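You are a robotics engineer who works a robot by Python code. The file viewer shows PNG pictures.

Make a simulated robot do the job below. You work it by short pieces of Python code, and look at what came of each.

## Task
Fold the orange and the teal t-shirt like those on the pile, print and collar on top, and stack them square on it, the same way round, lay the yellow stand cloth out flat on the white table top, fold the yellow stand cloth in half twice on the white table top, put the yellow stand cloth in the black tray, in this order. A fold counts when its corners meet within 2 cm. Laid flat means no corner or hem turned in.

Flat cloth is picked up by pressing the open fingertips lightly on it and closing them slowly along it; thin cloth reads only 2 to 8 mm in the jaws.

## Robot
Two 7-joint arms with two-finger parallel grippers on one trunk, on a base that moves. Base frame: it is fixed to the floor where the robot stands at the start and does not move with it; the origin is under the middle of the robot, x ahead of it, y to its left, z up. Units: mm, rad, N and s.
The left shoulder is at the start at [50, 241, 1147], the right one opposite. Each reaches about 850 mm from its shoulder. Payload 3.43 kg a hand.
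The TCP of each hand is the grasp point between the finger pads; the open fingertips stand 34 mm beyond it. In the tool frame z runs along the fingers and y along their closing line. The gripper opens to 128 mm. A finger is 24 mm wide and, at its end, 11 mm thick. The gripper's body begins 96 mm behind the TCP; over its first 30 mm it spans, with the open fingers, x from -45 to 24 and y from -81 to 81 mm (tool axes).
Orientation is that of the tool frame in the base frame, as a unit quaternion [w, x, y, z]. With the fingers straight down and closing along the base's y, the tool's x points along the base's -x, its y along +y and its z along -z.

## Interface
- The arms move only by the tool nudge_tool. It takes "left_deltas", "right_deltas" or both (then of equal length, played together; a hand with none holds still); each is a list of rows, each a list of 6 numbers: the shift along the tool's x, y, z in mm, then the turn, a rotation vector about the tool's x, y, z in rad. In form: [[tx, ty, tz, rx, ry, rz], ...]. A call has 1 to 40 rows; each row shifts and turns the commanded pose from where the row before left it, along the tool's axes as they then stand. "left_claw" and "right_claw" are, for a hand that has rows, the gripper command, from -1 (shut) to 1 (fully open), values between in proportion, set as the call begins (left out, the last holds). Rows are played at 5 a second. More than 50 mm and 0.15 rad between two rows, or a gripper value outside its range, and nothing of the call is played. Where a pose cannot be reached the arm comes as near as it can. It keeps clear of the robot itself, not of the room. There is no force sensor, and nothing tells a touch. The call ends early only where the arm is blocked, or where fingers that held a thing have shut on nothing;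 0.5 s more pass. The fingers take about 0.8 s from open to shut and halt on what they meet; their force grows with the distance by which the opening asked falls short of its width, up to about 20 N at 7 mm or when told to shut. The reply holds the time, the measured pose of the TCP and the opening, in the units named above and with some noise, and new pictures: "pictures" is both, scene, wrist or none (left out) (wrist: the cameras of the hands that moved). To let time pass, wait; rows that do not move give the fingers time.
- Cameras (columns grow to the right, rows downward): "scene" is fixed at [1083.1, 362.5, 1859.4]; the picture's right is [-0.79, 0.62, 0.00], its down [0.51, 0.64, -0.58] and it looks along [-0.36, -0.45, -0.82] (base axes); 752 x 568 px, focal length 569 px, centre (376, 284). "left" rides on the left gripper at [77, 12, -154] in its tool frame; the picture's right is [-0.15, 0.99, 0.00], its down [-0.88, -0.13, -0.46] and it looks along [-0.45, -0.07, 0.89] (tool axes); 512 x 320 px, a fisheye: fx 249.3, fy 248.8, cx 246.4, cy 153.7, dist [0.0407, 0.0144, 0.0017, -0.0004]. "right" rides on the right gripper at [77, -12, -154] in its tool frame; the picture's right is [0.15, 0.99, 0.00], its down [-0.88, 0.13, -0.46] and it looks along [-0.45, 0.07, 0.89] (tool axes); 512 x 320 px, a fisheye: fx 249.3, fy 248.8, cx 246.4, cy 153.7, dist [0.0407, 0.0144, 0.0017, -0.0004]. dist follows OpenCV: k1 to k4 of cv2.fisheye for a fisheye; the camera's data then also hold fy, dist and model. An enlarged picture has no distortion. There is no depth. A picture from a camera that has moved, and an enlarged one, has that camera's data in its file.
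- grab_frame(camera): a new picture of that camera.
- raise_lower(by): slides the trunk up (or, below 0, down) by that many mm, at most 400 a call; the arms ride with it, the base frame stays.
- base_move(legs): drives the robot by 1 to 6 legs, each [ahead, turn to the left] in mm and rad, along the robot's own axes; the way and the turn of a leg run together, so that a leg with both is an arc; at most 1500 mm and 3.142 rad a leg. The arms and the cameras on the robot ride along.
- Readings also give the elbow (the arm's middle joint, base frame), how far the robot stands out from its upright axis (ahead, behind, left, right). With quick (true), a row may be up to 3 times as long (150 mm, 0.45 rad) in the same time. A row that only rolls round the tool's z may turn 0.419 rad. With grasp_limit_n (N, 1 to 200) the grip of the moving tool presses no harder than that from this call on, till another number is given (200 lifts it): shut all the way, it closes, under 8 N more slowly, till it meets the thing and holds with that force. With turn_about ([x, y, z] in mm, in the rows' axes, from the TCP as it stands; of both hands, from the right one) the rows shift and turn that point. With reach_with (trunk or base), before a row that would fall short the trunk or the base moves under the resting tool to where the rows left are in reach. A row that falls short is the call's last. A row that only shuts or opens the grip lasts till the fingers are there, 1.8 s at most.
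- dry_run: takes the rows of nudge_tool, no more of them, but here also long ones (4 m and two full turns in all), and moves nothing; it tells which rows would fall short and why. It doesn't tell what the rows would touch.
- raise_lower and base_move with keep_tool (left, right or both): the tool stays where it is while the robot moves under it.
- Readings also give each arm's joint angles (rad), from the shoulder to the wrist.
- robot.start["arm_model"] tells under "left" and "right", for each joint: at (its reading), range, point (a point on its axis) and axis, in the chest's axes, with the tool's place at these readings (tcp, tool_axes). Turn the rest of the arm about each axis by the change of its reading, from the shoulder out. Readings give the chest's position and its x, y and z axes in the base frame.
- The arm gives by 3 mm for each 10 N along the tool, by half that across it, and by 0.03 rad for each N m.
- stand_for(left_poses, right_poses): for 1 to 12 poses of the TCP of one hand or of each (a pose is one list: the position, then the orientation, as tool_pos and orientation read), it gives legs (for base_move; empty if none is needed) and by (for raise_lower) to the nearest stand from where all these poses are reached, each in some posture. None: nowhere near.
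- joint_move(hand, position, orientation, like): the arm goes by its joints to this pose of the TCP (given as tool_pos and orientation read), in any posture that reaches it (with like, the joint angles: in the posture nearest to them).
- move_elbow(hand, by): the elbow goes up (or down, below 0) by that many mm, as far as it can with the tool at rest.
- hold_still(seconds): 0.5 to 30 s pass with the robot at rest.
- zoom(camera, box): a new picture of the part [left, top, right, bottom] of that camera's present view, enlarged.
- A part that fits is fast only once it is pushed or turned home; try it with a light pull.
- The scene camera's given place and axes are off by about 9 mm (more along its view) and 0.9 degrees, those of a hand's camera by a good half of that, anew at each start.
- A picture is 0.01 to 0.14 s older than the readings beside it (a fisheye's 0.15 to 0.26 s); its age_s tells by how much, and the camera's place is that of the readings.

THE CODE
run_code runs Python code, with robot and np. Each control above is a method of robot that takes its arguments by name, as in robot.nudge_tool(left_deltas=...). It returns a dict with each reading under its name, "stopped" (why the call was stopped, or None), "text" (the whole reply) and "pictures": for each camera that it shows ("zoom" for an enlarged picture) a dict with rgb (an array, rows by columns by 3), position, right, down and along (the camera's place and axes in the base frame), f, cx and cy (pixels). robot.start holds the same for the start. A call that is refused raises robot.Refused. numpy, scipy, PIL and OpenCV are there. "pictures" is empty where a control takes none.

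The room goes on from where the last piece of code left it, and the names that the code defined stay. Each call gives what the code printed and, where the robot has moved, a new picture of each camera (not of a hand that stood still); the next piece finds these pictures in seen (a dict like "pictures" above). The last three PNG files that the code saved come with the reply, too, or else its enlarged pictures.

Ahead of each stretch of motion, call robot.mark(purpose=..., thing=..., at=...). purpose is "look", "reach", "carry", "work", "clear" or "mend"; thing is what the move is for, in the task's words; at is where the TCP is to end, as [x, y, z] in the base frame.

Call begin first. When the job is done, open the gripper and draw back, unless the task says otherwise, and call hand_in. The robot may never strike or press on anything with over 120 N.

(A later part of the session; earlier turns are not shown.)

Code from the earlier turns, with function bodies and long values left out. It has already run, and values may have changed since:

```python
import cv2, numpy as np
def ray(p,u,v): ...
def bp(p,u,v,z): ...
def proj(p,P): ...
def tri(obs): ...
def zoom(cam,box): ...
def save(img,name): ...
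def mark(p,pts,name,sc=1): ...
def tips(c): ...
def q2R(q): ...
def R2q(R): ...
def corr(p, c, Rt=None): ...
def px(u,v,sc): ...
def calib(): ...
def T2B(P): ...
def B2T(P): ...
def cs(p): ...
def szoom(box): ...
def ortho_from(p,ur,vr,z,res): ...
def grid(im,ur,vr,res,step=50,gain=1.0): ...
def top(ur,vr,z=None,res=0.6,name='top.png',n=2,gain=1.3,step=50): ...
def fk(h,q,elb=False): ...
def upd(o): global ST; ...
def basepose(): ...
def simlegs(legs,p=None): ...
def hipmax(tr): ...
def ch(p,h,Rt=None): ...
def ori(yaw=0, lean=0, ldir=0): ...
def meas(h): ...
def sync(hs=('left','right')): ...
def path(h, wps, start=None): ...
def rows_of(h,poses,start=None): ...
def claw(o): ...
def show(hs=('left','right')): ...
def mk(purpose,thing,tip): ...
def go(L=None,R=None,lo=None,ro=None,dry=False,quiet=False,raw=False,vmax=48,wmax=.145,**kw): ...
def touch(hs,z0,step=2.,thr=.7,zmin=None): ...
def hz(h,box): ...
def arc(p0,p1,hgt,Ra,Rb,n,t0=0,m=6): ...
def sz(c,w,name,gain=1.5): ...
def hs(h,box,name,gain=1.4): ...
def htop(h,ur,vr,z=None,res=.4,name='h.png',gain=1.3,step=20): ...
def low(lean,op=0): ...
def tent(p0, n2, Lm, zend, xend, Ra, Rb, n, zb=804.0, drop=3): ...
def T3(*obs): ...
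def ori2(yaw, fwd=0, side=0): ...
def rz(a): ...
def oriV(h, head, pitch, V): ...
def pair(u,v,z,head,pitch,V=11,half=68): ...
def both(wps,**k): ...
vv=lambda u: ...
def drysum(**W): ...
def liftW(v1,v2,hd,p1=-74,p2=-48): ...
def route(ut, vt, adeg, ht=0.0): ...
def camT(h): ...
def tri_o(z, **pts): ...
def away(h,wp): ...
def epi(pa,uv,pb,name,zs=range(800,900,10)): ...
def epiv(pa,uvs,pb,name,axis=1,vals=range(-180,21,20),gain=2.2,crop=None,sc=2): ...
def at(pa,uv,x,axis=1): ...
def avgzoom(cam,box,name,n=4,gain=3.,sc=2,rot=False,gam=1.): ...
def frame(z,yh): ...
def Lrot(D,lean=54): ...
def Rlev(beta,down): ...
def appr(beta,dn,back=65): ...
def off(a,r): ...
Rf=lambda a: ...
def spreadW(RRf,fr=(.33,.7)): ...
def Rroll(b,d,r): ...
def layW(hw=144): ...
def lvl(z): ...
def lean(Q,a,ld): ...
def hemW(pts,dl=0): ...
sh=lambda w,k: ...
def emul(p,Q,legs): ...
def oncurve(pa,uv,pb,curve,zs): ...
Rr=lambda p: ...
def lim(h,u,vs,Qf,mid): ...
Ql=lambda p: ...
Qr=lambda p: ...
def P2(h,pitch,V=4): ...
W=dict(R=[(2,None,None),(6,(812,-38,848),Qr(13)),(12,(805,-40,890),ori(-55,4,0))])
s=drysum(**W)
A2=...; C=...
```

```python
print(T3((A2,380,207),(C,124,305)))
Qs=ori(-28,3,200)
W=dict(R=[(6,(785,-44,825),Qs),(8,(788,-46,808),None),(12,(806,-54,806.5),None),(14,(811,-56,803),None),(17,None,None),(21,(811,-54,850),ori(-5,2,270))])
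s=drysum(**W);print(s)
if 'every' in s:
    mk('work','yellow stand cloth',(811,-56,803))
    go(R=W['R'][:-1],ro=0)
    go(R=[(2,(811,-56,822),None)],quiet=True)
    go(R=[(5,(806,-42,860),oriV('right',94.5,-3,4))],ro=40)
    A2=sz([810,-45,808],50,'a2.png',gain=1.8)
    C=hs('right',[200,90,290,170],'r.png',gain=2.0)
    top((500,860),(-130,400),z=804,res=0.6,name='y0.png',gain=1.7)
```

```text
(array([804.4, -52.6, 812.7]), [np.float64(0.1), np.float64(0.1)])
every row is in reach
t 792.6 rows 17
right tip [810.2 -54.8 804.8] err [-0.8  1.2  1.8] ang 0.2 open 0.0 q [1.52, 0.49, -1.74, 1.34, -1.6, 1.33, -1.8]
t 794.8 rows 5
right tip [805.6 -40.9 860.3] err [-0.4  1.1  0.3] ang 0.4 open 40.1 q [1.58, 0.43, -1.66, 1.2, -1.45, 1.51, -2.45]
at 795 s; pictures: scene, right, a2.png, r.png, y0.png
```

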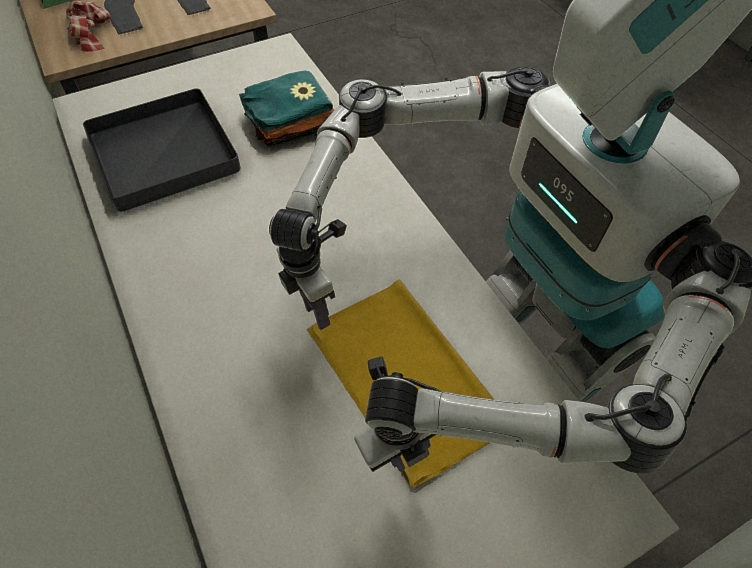

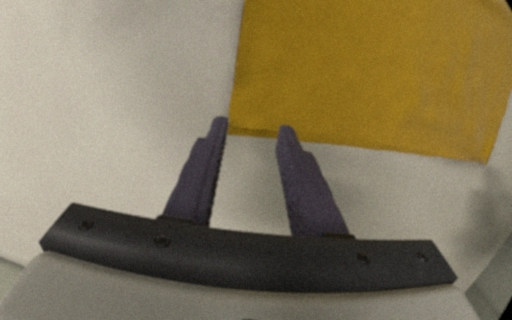

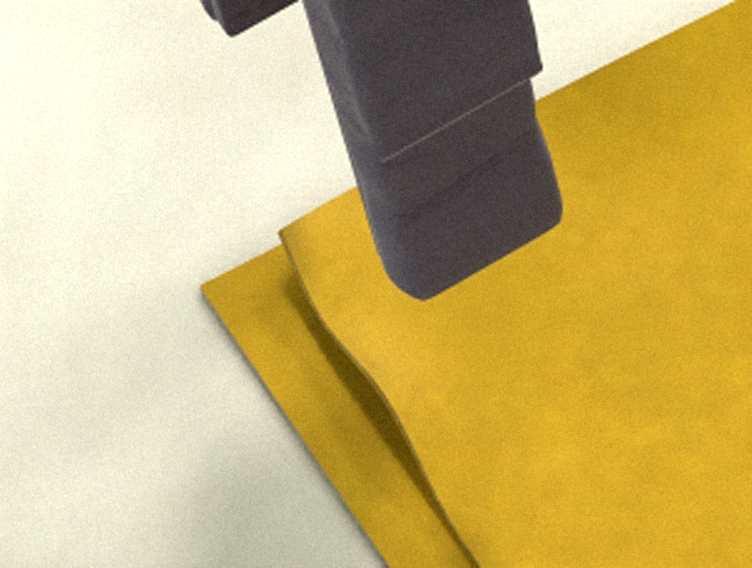

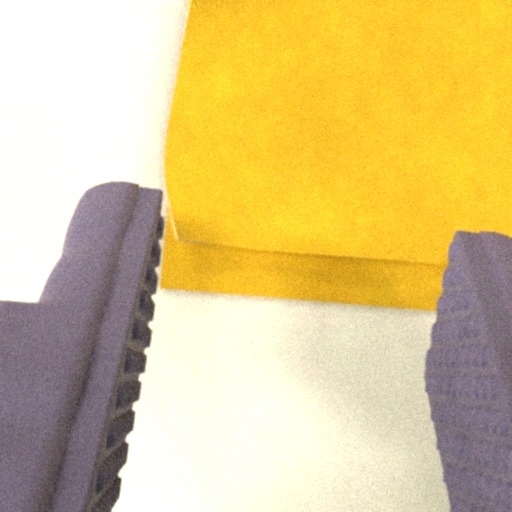

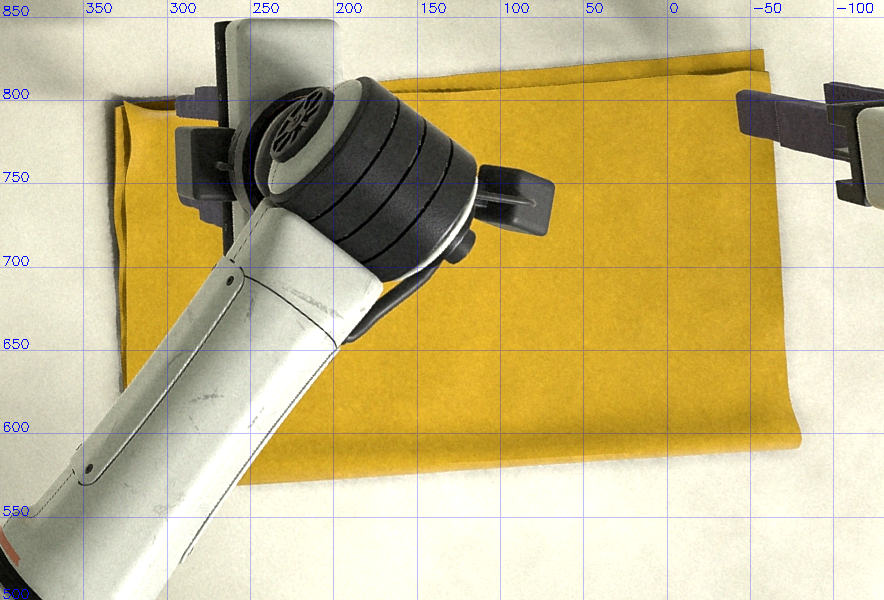

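```python
a=T3((A2,279,233),(C,177,241))[0];b=T3((A2,201,286),(C,161,288))[0];print(a,b,np.linalg.norm(a-b))
P3=lambda h,p,V:oriV(h,94.5,p,V)
Lw=[(7,(680,210,890),ori(125,0,0)),(13,(615,50,870),ori(170,3,180))]
for p in (-2,0,2,4,6):
    print(p,drysum(L=Lw+[(18,(612,-56,840),P3('left',p,5)),(21,(612,-56,803),None)]))
```

```text
[818.1 -56.9 809.6] [830.1 -57.9 802.7] 13.828540123560375
-2 every row is in reach
0 every row is in reach
2 every row is in reach
4 every row is in reach
6 every row is in reach
at 795 s; pictures: scene
```

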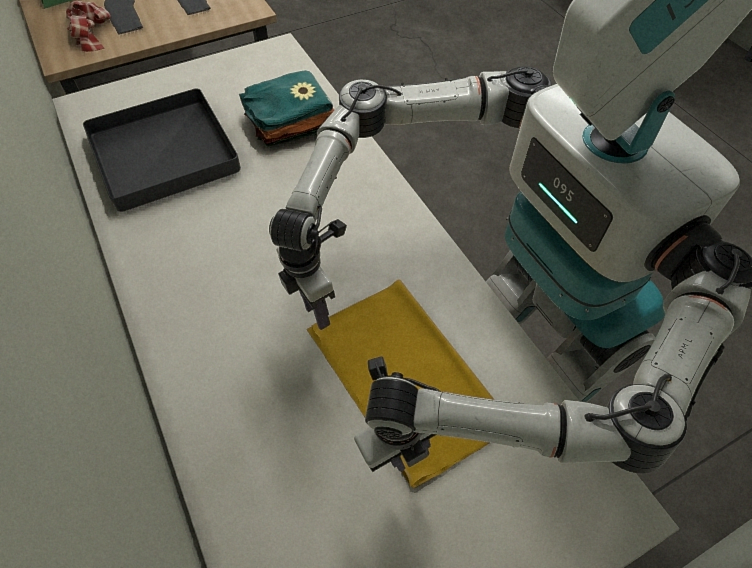

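```python
mk('reach','yellow stand cloth',(612,-56,803))
go(L=Lw+[(18,(612,-56,840),P3('left',-2,5))],lo=38)
htop('left',(560,670),(-110,0),z=805,res=0.22,name='l.png',gain=1.9)
top((500,860),(-130,400),z=803,res=0.6,name='y0.png',gain=1.7)
```

```text
t 799.2 rows 18
left tip [611.9 -56.  839.9] err [-0.1 -0.  -0.1] ang 0.2 open 38.4 q [1.55, -0.31, -1.69, 1.34, -1.64, 1.51, 1.74]
at 799 s; pictures: scene, left, l.png, y0.png
```

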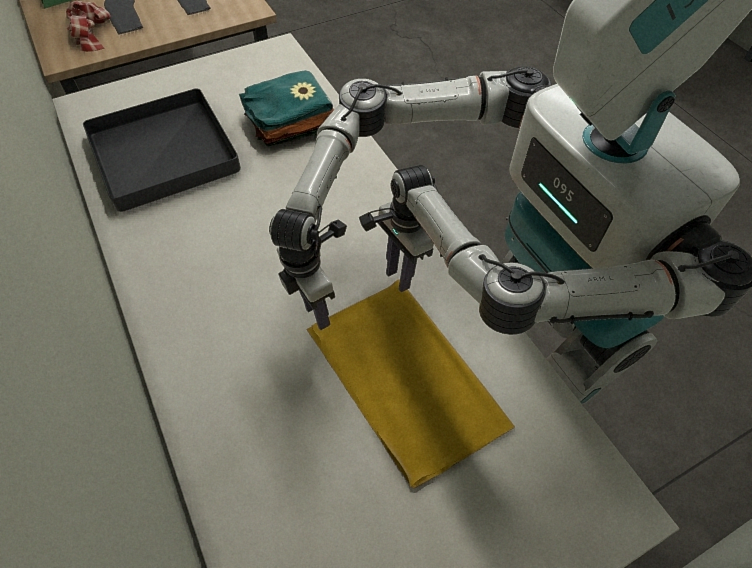

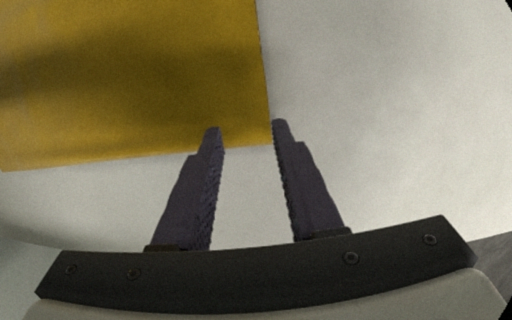

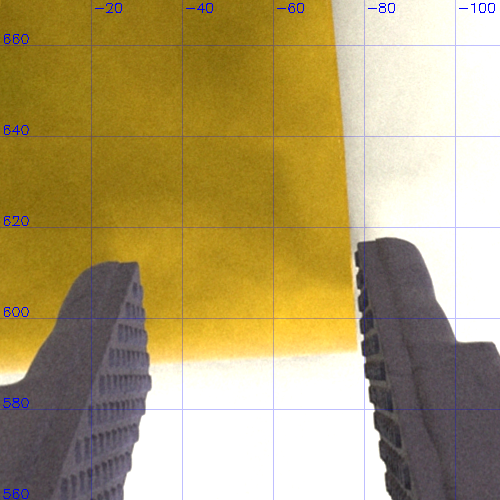

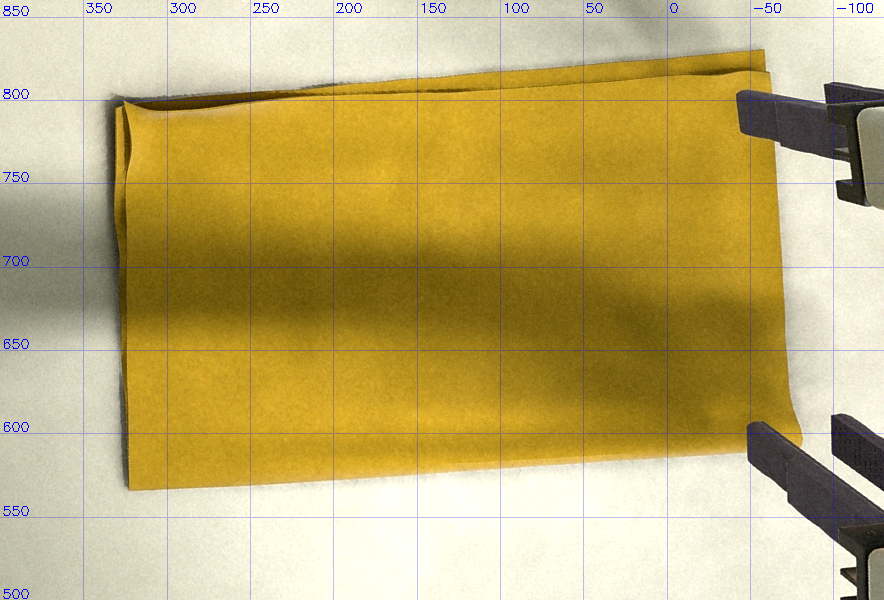

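```python
W=dict(L=[(5,(612,-59.5,802.8),None)])
s=drysum(**W);print(s)
if 'every' in s:
    go(**W)
    go(L=[(7,None,None)],lo=0,grasp_limit_n=7)
    go(L=[(2,None,None)],lo=0,grasp_limit_n=16)
    Lz=hs('left',[185,30,315,170],'l.png',gain=1.9)
    A=sz([720,-50,810],170,'a.png',gain=1.8)
    C=hs('right',[190,0,320,160],'r.png',gain=1.8)
```

```text
left hand would fall short: row 2, 3, 4 (row 2: the arm would meet the robot's body; short by 8.0 mm and 0.0 rad
at 799 s; pictures: scene
```

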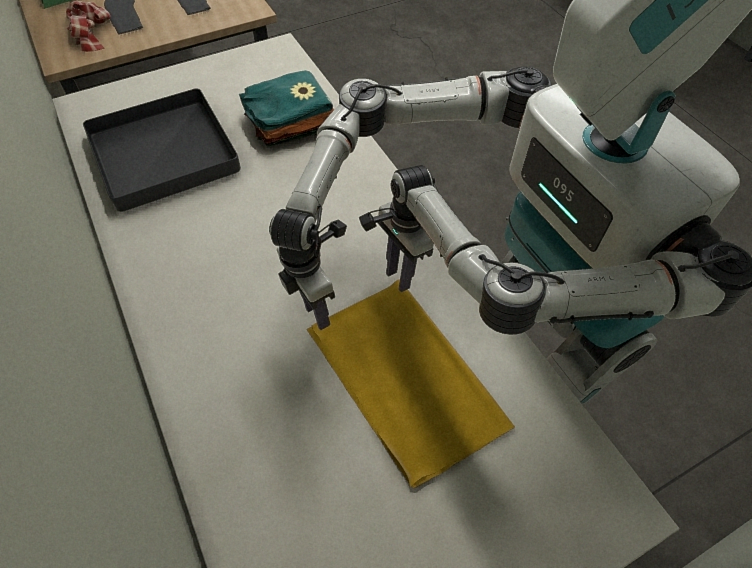

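```python
for p,V in ((-1,5),(0,5),(1,5),(-1,8),(0,8)):
    print(p,V,drysum(L=[(2,(612,-58,828),P3('left',p,V)),(6,(612,-59.5,802.8),None)]))
```

```text
-1 5 every row is in reach
0 5 every row is in reach
1 5 every row is in reach
-1 8 every row is in reach
0 8 every row is in reach
at 799 s; pictures: scene
```

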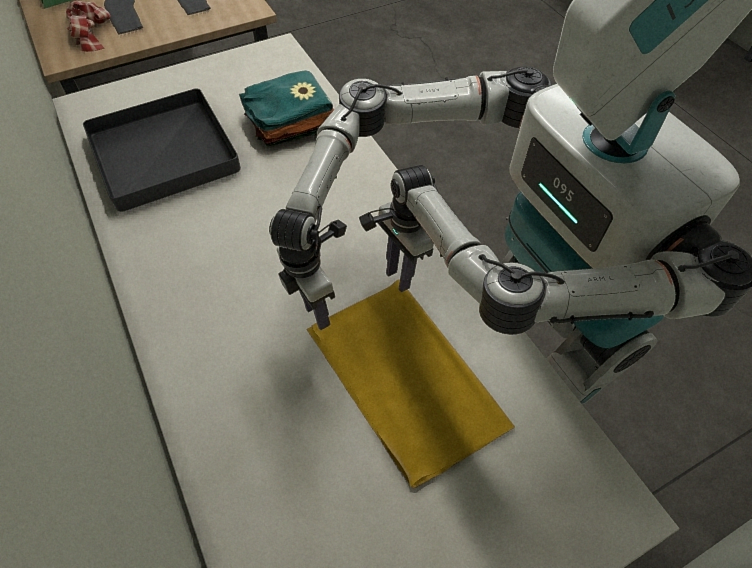

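```python
go(L=[(2,(612,-58,828),P3('left',-1,5)),(6,(612,-59.5,802.8),None)])
go(L=[(7,None,None)],lo=0,grasp_limit_n=7)
go(L=[(2,None,None)],lo=0,grasp_limit_n=16)
Lz=hs('left',[185,30,315,170],'l.png',gain=1.9)
A=sz([720,-50,810],170,'a.png',gain=1.8)
C=hs('right',[190,0,320,160],'r.png',gain=1.8)
```

```text
t 800.7 rows 6
left tip [612.  -59.7 803.6] err [-0.  -0.2  0.8] ang 0.2 open 38.4 q [1.44, -0.31, -1.71, 1.32, -1.75, 1.48, 1.74]
t 805.0 rows 7
left tip [611.9 -59.3 803.9] err [-0.1  0.2  1.1] ang 0.2 open 3.1 q [1.44, -0.31, -1.71, 1.33, -1.75, 1.48, 1.74]
t 805.7 rows 2
left tip [611.9 -59.2 804. ] err [-0.1  0.3  1.2] ang 0.2 open 2.7 q [1.44, -0.31, -1.71, 1.33, -1.75, 1.48, 1.74]
at 806 s; pictures: scene, left, l.png, a.png, r.png
```

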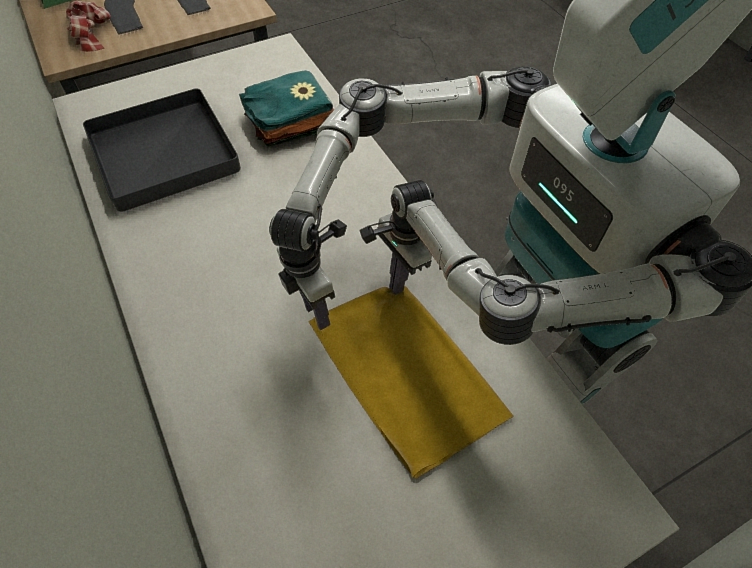

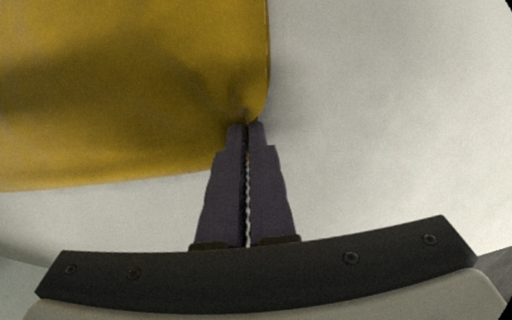

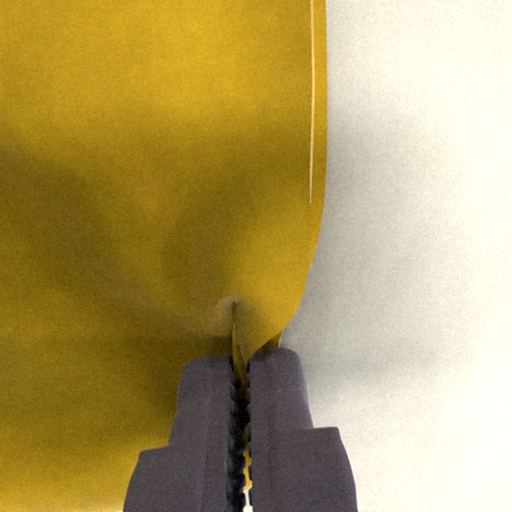

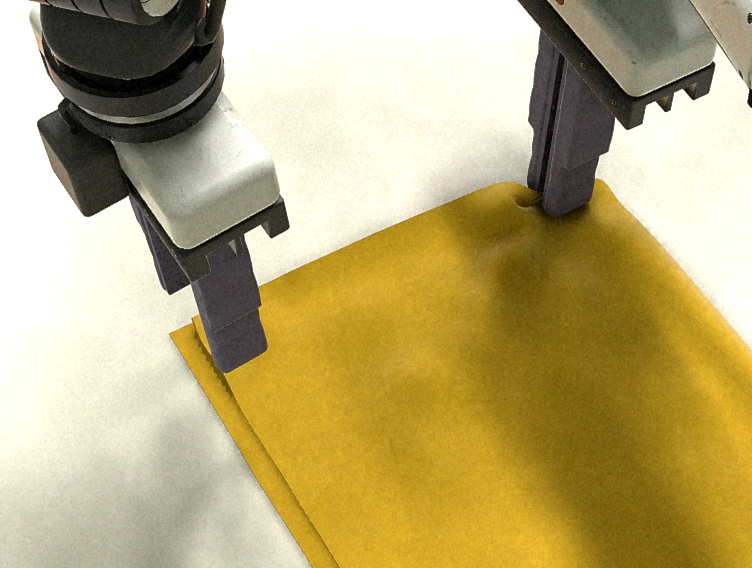

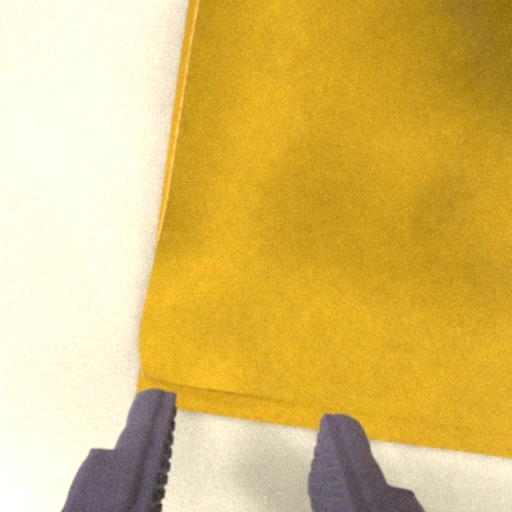

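```python
mk('work','yellow stand cloth',(614,-55,880))
W=dict(L=[(3,(612,-58,825),P3('left',2,7)),(8,(614,-55,880),P3('left',5,11))])
s=drysum(**W);print(s)
if 'every' in s:
    go(**W)
    Lz=hs('left',[185,0,315,170],'l.png',gain=1.9)
    A=sz([720,-60,830],170,'a.png',gain=1.8)
    C=hs('right',[180,0,310,160],'r.png',gain=1.8)
```

```text
every row is in reach
t 807.7 rows 8
left tip [614.3 -55.3 880.4] err [ 0.3 -0.3  0.4] ang 0.4 open 2.7 q [1.58, -0.21, -1.6, 1.57, -1.77, 1.52, 1.89]
at 808 s; pictures: scene, left, l.png, a.png, r.png
```

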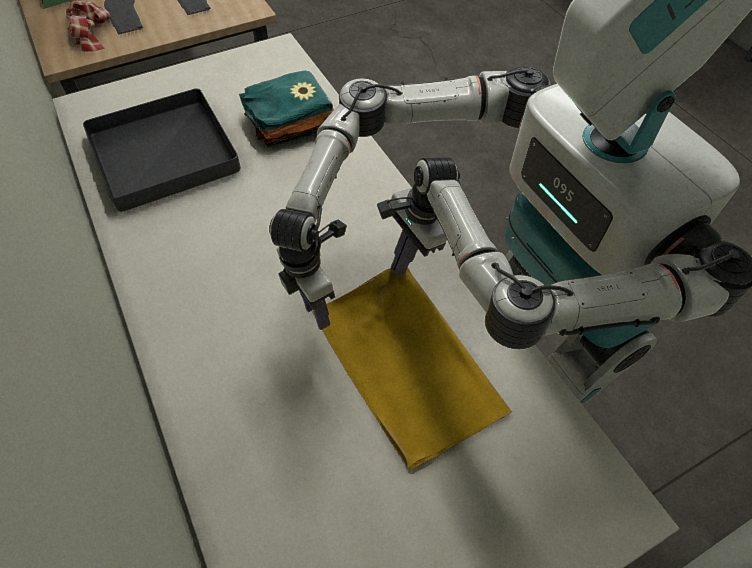

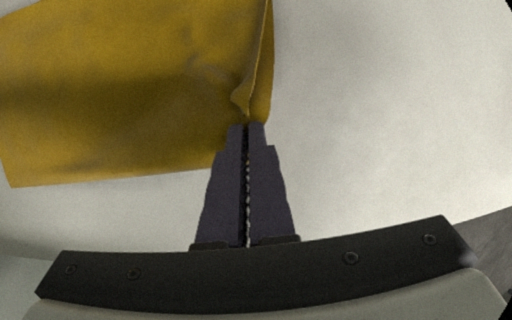

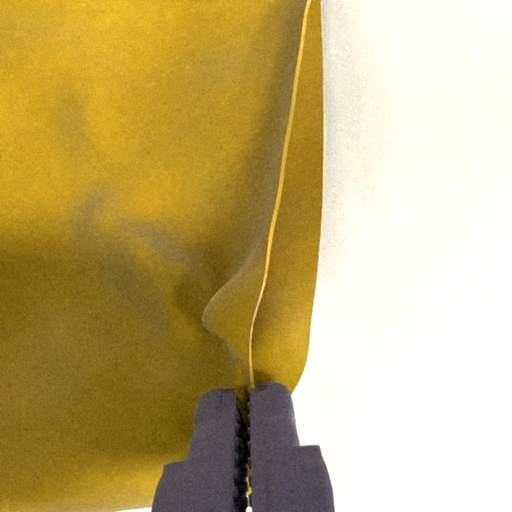

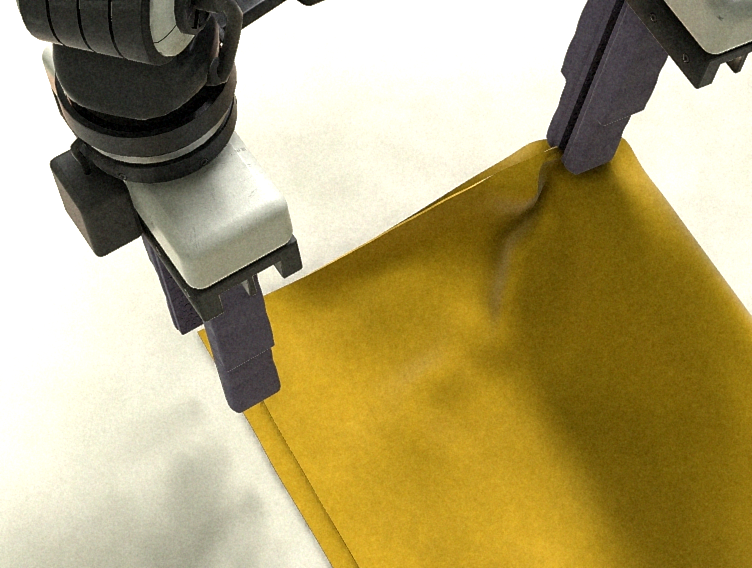

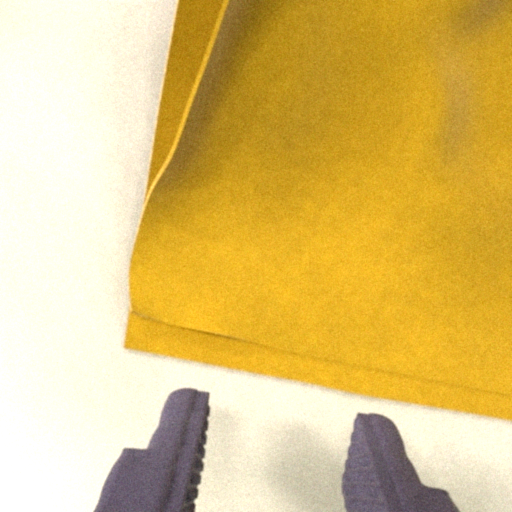

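```python
print('T',at(C,(124,348),802,2),'S',at(C,(133,311),806,2))
Cb=[(124,348),(131,310),(132,260),(146,200),(156,130),(168,60),(178,0)]
Ct=[(133,311),(132,260),(146,203),(171,153),(200,75),(226,0)]
for uv in [(268,294),(300,279),(340,258),(385,233),(420,210),(470,180)]:
    a=oncurve(A,uv,C,Cb,np.arange(795,890,.25));b=oncurve(A,uv,C,Ct,np.arange(795,890,.25));print(uv,round(a[0],1),a[1].round(1),round(b[0],1),b[1].round(1))
A2=sz([775,-70,812],70,'a2.png',gain=1.8)
```

```text
T [801.7 -93.7 802. ] S [787.7 -92.1 806. ]
(268, 294) 0.4 [763.4 -94.2 806.2] 0.3 [763.5 -94.1 806.5]
(300, 279) 0.4 [746.5 -92.8 809.8] 0.3 [747.5 -90.5 813.5]
(340, 258) 0.5 [724.9 -92.1 814.2] 0.5 [728.5 -83.8 827.8]
(385, 233) 0.4 [700.7 -90.6 821.8] 0.1 [706.7 -78.1 842. ]
(420, 210) 91.5 [684.5 -84.4 838.7] 74.7 [690.2 -73.2 856.8]
(470, 180) 256.4 [653.7 -90.5 836.5] 250.6 [660.1 -78.9 855. ]
at 808 s; pictures: a2.png
```

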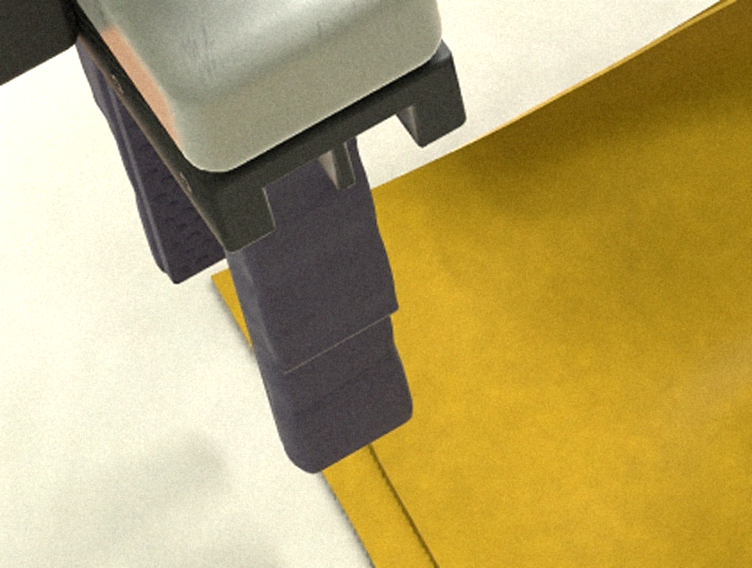

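```python
W=dict(R=[(5,(772,-76,835),P2('right',-3,4)),(9,(770,-76.5,802.8),None)])
s=drysum(**W);print(s)
if 'every' in s:
    mk('reach','yellow stand cloth',(770,-76.5,803))
    go(**W,ro=40)
    C=hs('right',[195,70,315,180],'r.png',gain=1.8)
    A=sz([765,-70,815],100,'a.png',gain=1.8)
```

```text
every row is in reach
t 809.8 rows 9
right tip [770.  -76.1 804. ] err [0.  0.4 1.2] ang 0.2 open 40.1 q [1.5, 0.59, -1.72, 1.41, -1.51, 1.39, -2.34]
at 810 s; pictures: scene, right, r.png, a.png
```

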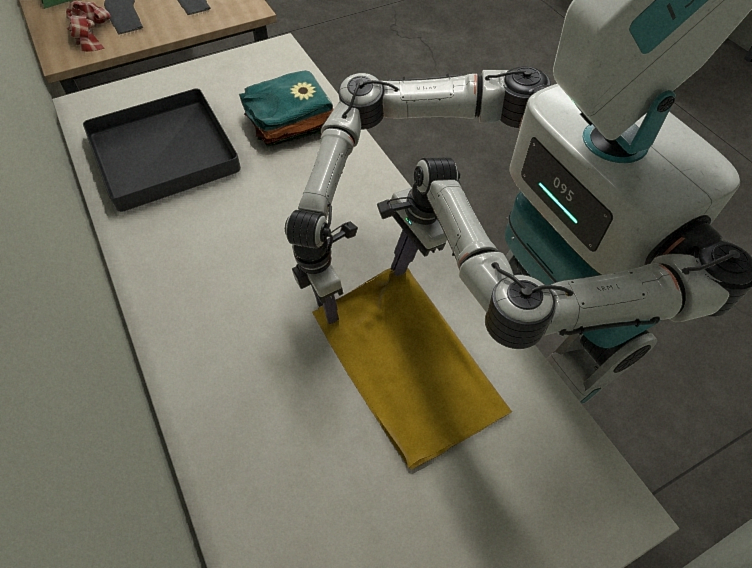

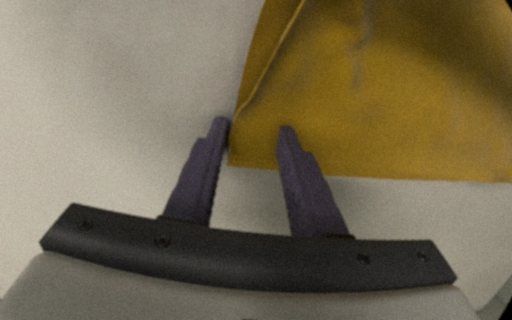

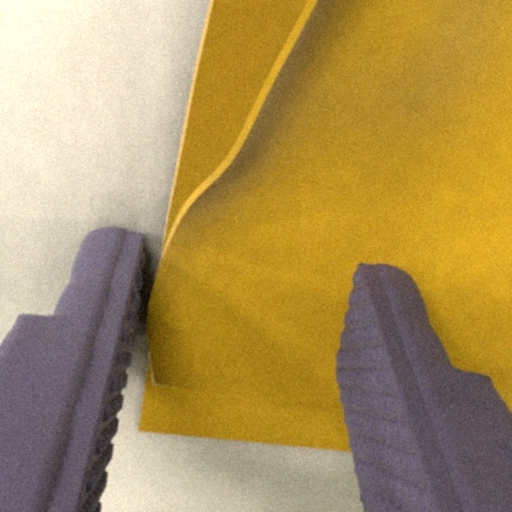

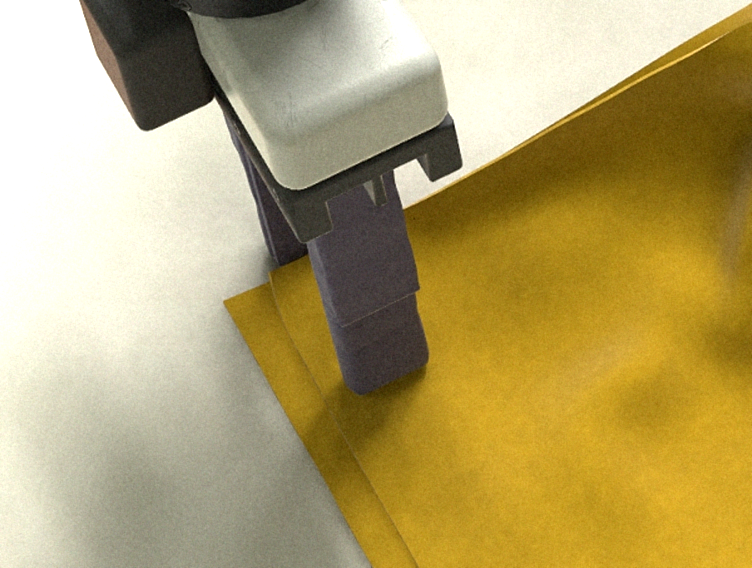

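```python
go(R=[(7,None,None)],ro=0,grasp_limit_n=7)
C=hs('right',[195,70,315,180],'r0.png',gain=1.8)
go(R=[(3,(770,-76.5,803.3),None)],ro=0,grasp_limit_n=16)
C=hs('right',[195,70,315,180],'r.png',gain=1.8)
A=sz([765,-70,815],100,'a.png',gain=1.8)
```

```text
t 813.6 rows 7
right tip [769.6 -76.  804.6] err [-0.4  0.5  1.8] ang 0.2 open 13.9 q [1.5, 0.59, -1.71, 1.41, -1.51, 1.39, -2.33]
t 814.7 rows 3
right tip [770.  -75.8 804.7] err [-0.   0.7  1.4] ang 0.4 open 12.2 q [1.5, 0.58, -1.71, 1.41, -1.51, 1.4, -2.33]
at 815 s; pictures: scene, right, r0.png, r.png, a.png
```

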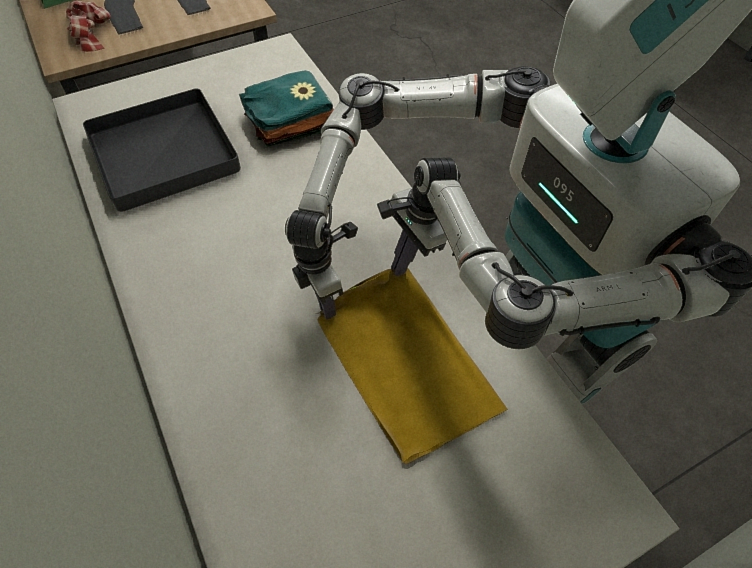

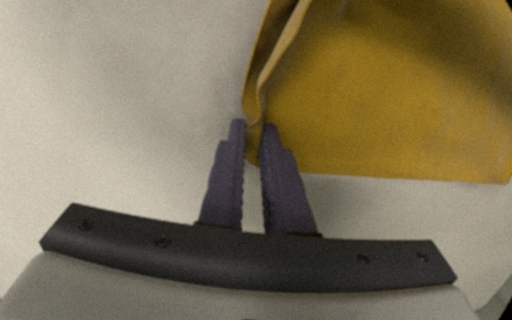

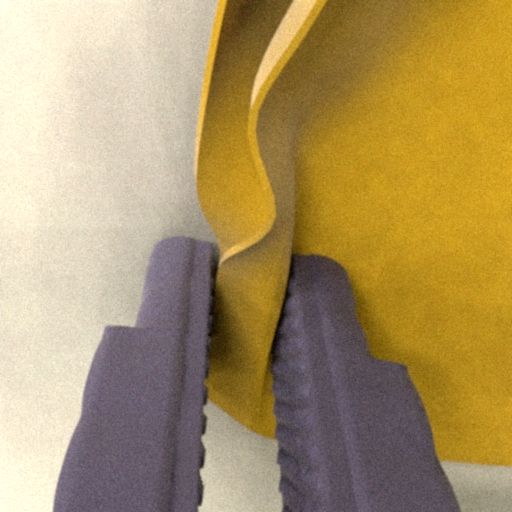

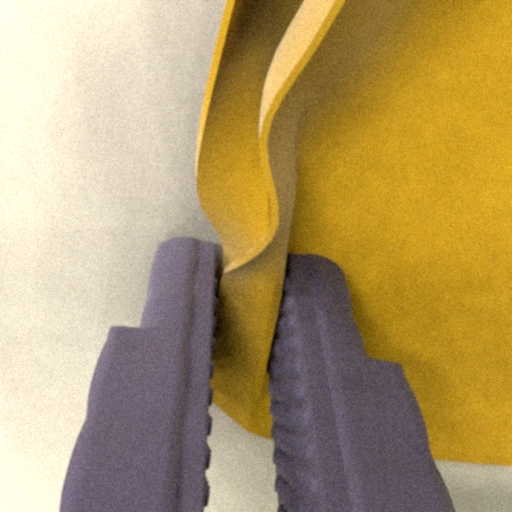

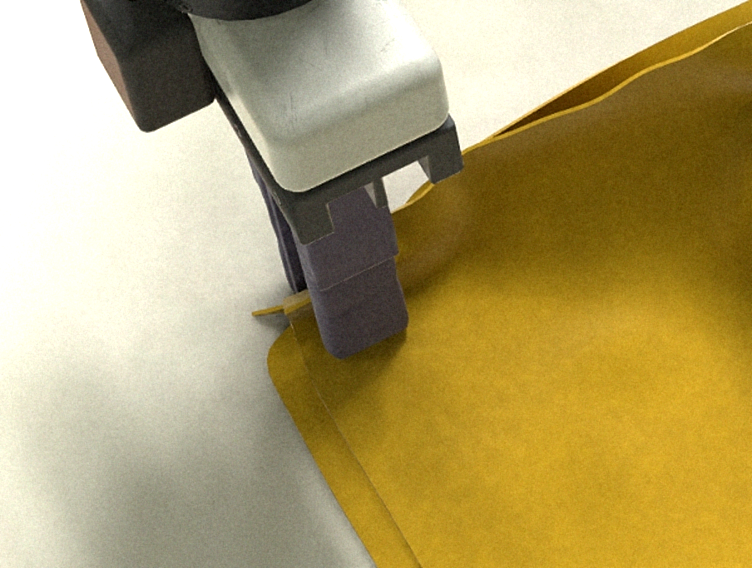

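```python
mk('work','yellow stand cloth',(782,-58,880))
go(R=[(2,(770,-76,808),None),(8,(779,-58,878),P3('right',3,3))],ro=0,grasp_limit_n=25)
C=hs('right',[185,40,325,180],'r.png',gain=1.8)
A=sz([720,-50,860],170,'a.png',gain=1.8)
top((500,860),(-130,400),z=803,res=0.6,name='y0.png',gain=1.7)
```

```text
t 816.7 rows 8
right tip [778.9 -56.9 878.3] err [-0.1  1.1  0.3] ang 0.6 open 12.2 q [1.64, 0.48, -1.69, 1.39, -1.5, 1.57, -2.32]
at 817 s; pictures: scene, right, r.png, a.png, y0.png
```

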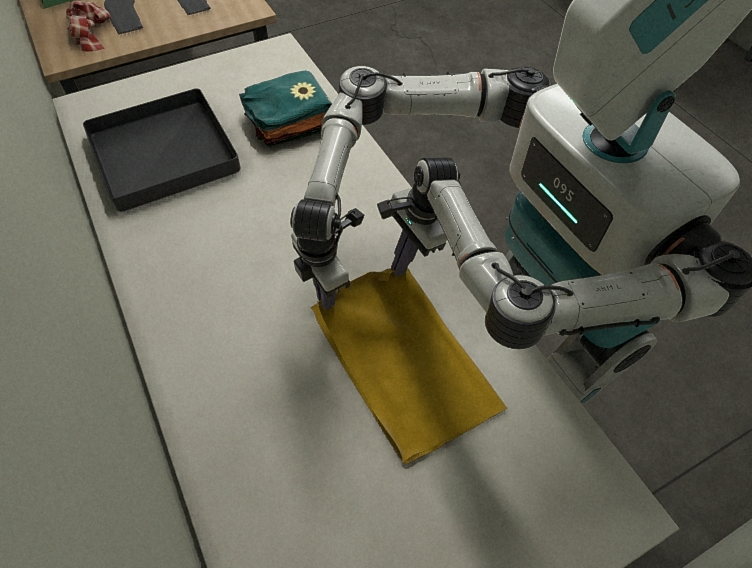

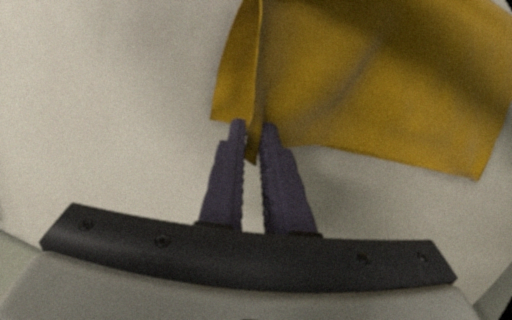

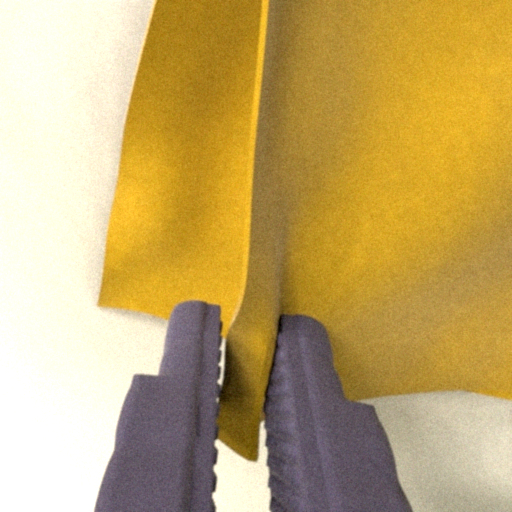

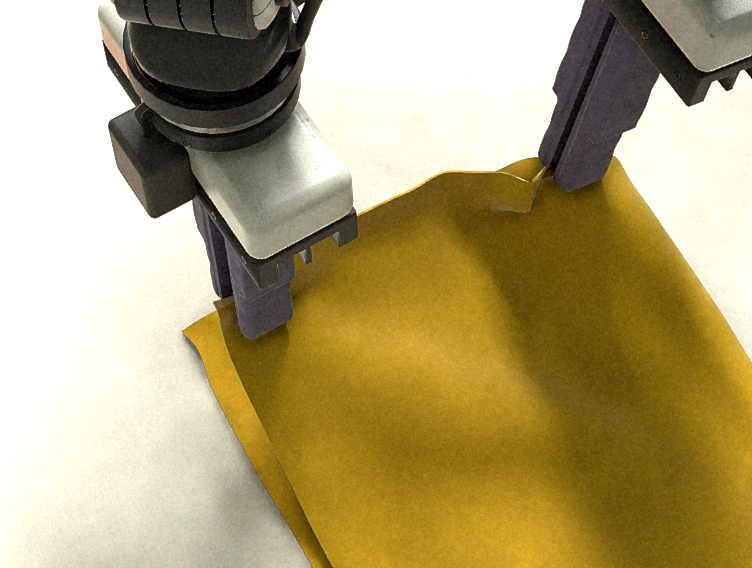

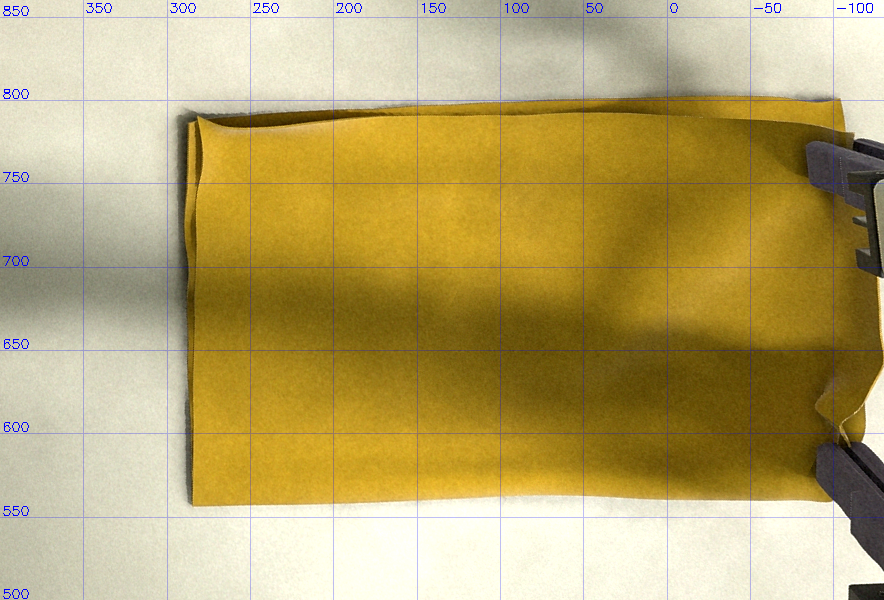

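```python
W=dict(L=[(7,(596,-78,835),P2('left',6,7))],R=[(7,(782,-74,835),P2('right',-10,3))])
s=drysum(**W);print(s)
if 'every' in s:
    mk('mend','yellow stand cloth',(782,-74,835))
    go(**W)
    htop('right',(720,840),(-150,-30),z=803,res=0.25,name='r.png',gain=1.9)
    A=sz([700,-80,820],170,'a.png',gain=1.8)
    top((500,860),(-150,380),z=803,res=0.6,name='y0.png',gain=1.7)
```

```text
every row is in reach
t 818.6 rows 7
left tip [596.7 -78.2 834.9] err [ 0.7 -0.2 -0.1] ang 0.2 open 2.7 q [1.48, -0.26, -1.66, 1.5, -1.8, 1.42, 1.79]
right tip [781.6 -73.3 835.6] err [-0.4  0.7  0.6] ang 0.4 open 12.2 q [1.52, 0.65, -1.66, 1.4, -1.43, 1.37, -2.41]
at 819 s; pictures: scene, right, left, r.png, a.png, y0.png
```

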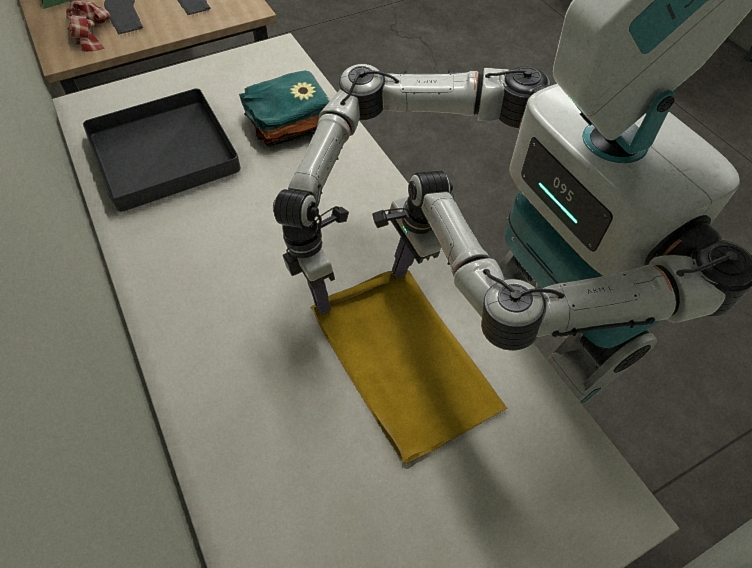

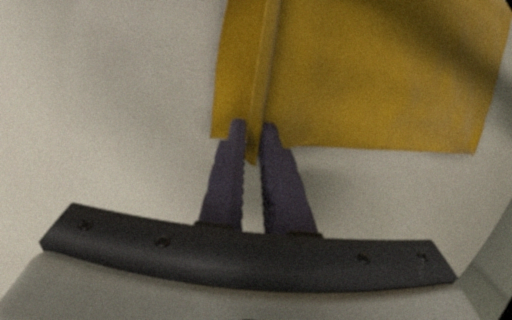

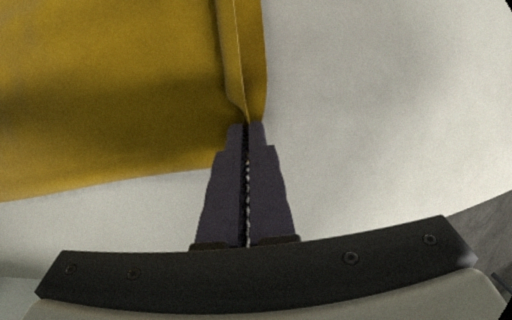

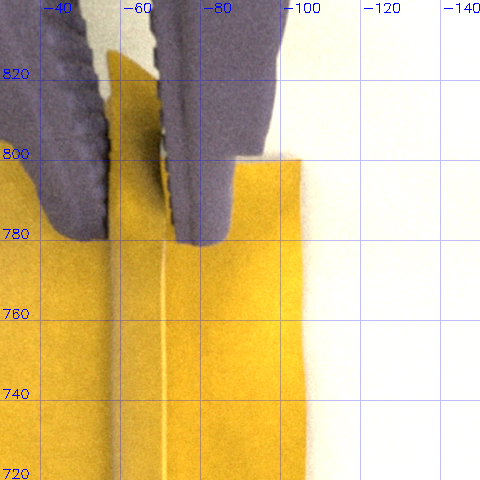

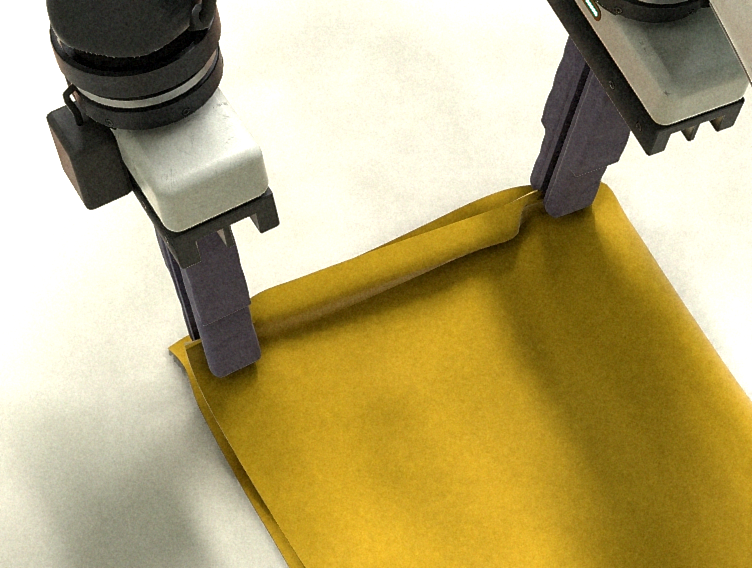

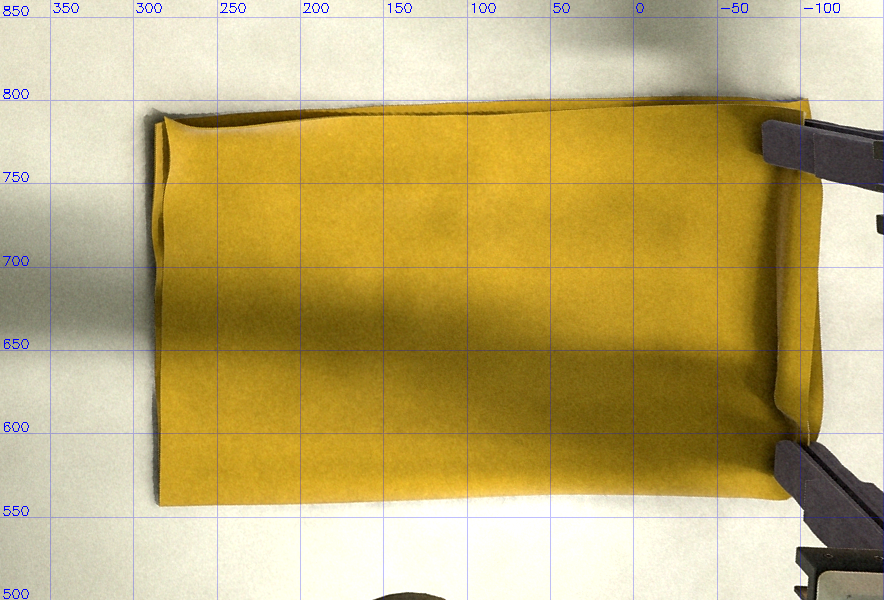

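```python
W1=dict(L=[(4,(595,-84,818),P2('left',6,7))],R=[(4,(783,-78,815),P2('right',-20,3))])
W2=dict(L=[(2,None,None),(5,(595,-94,832),P2('left',9,7)),(9,(597,-80,890),P2('left',9,7))],R=[(2,None,None),(5,(783,-96,832),None),(9,(783,-90,890),P2('right',-10,3))])
print(drysum(**W1))
s=drysum(L=W1['L']+[(t+4,p,Q) for t,p,Q in W2['L']],R=W1['R']+[(t+4,p,Q) for t,p,Q in W2['R']]);print(s)
if 'every' in s:
    go(**W1,quiet=True)
    mk('clear','yellow stand cloth',(783,-90,890))
    go(**W2,lo=26,ro=34)
    A=sz([700,-90,815],170,'a.png',gain=1.8)
    C=hs('right',[200,60,300,160],'r.png',gain=1.9)
    top((500,860),(-150,380),z=803,res=0.6,name='y0.png',gain=1.7)
```

```text
every row is in reach
every row is in reach
t 822.5 rows 9
left tip [596.3 -79.6 890.3] err [-0.7  0.4  0.3] ang 0.2 open 25.8 q [1.56, -0.22, -1.55, 1.56, -1.74, 1.47, 1.8]
right tip [783.  -90.7 890.9] err [ 0.  -0.7  0.9] ang 0.4 open 34.3 q [1.6, 0.69, -1.6, 1.41, -1.39, 1.49, -2.43]
at 823 s; pictures: scene, right, left, a.png, r.png, y0.png
```

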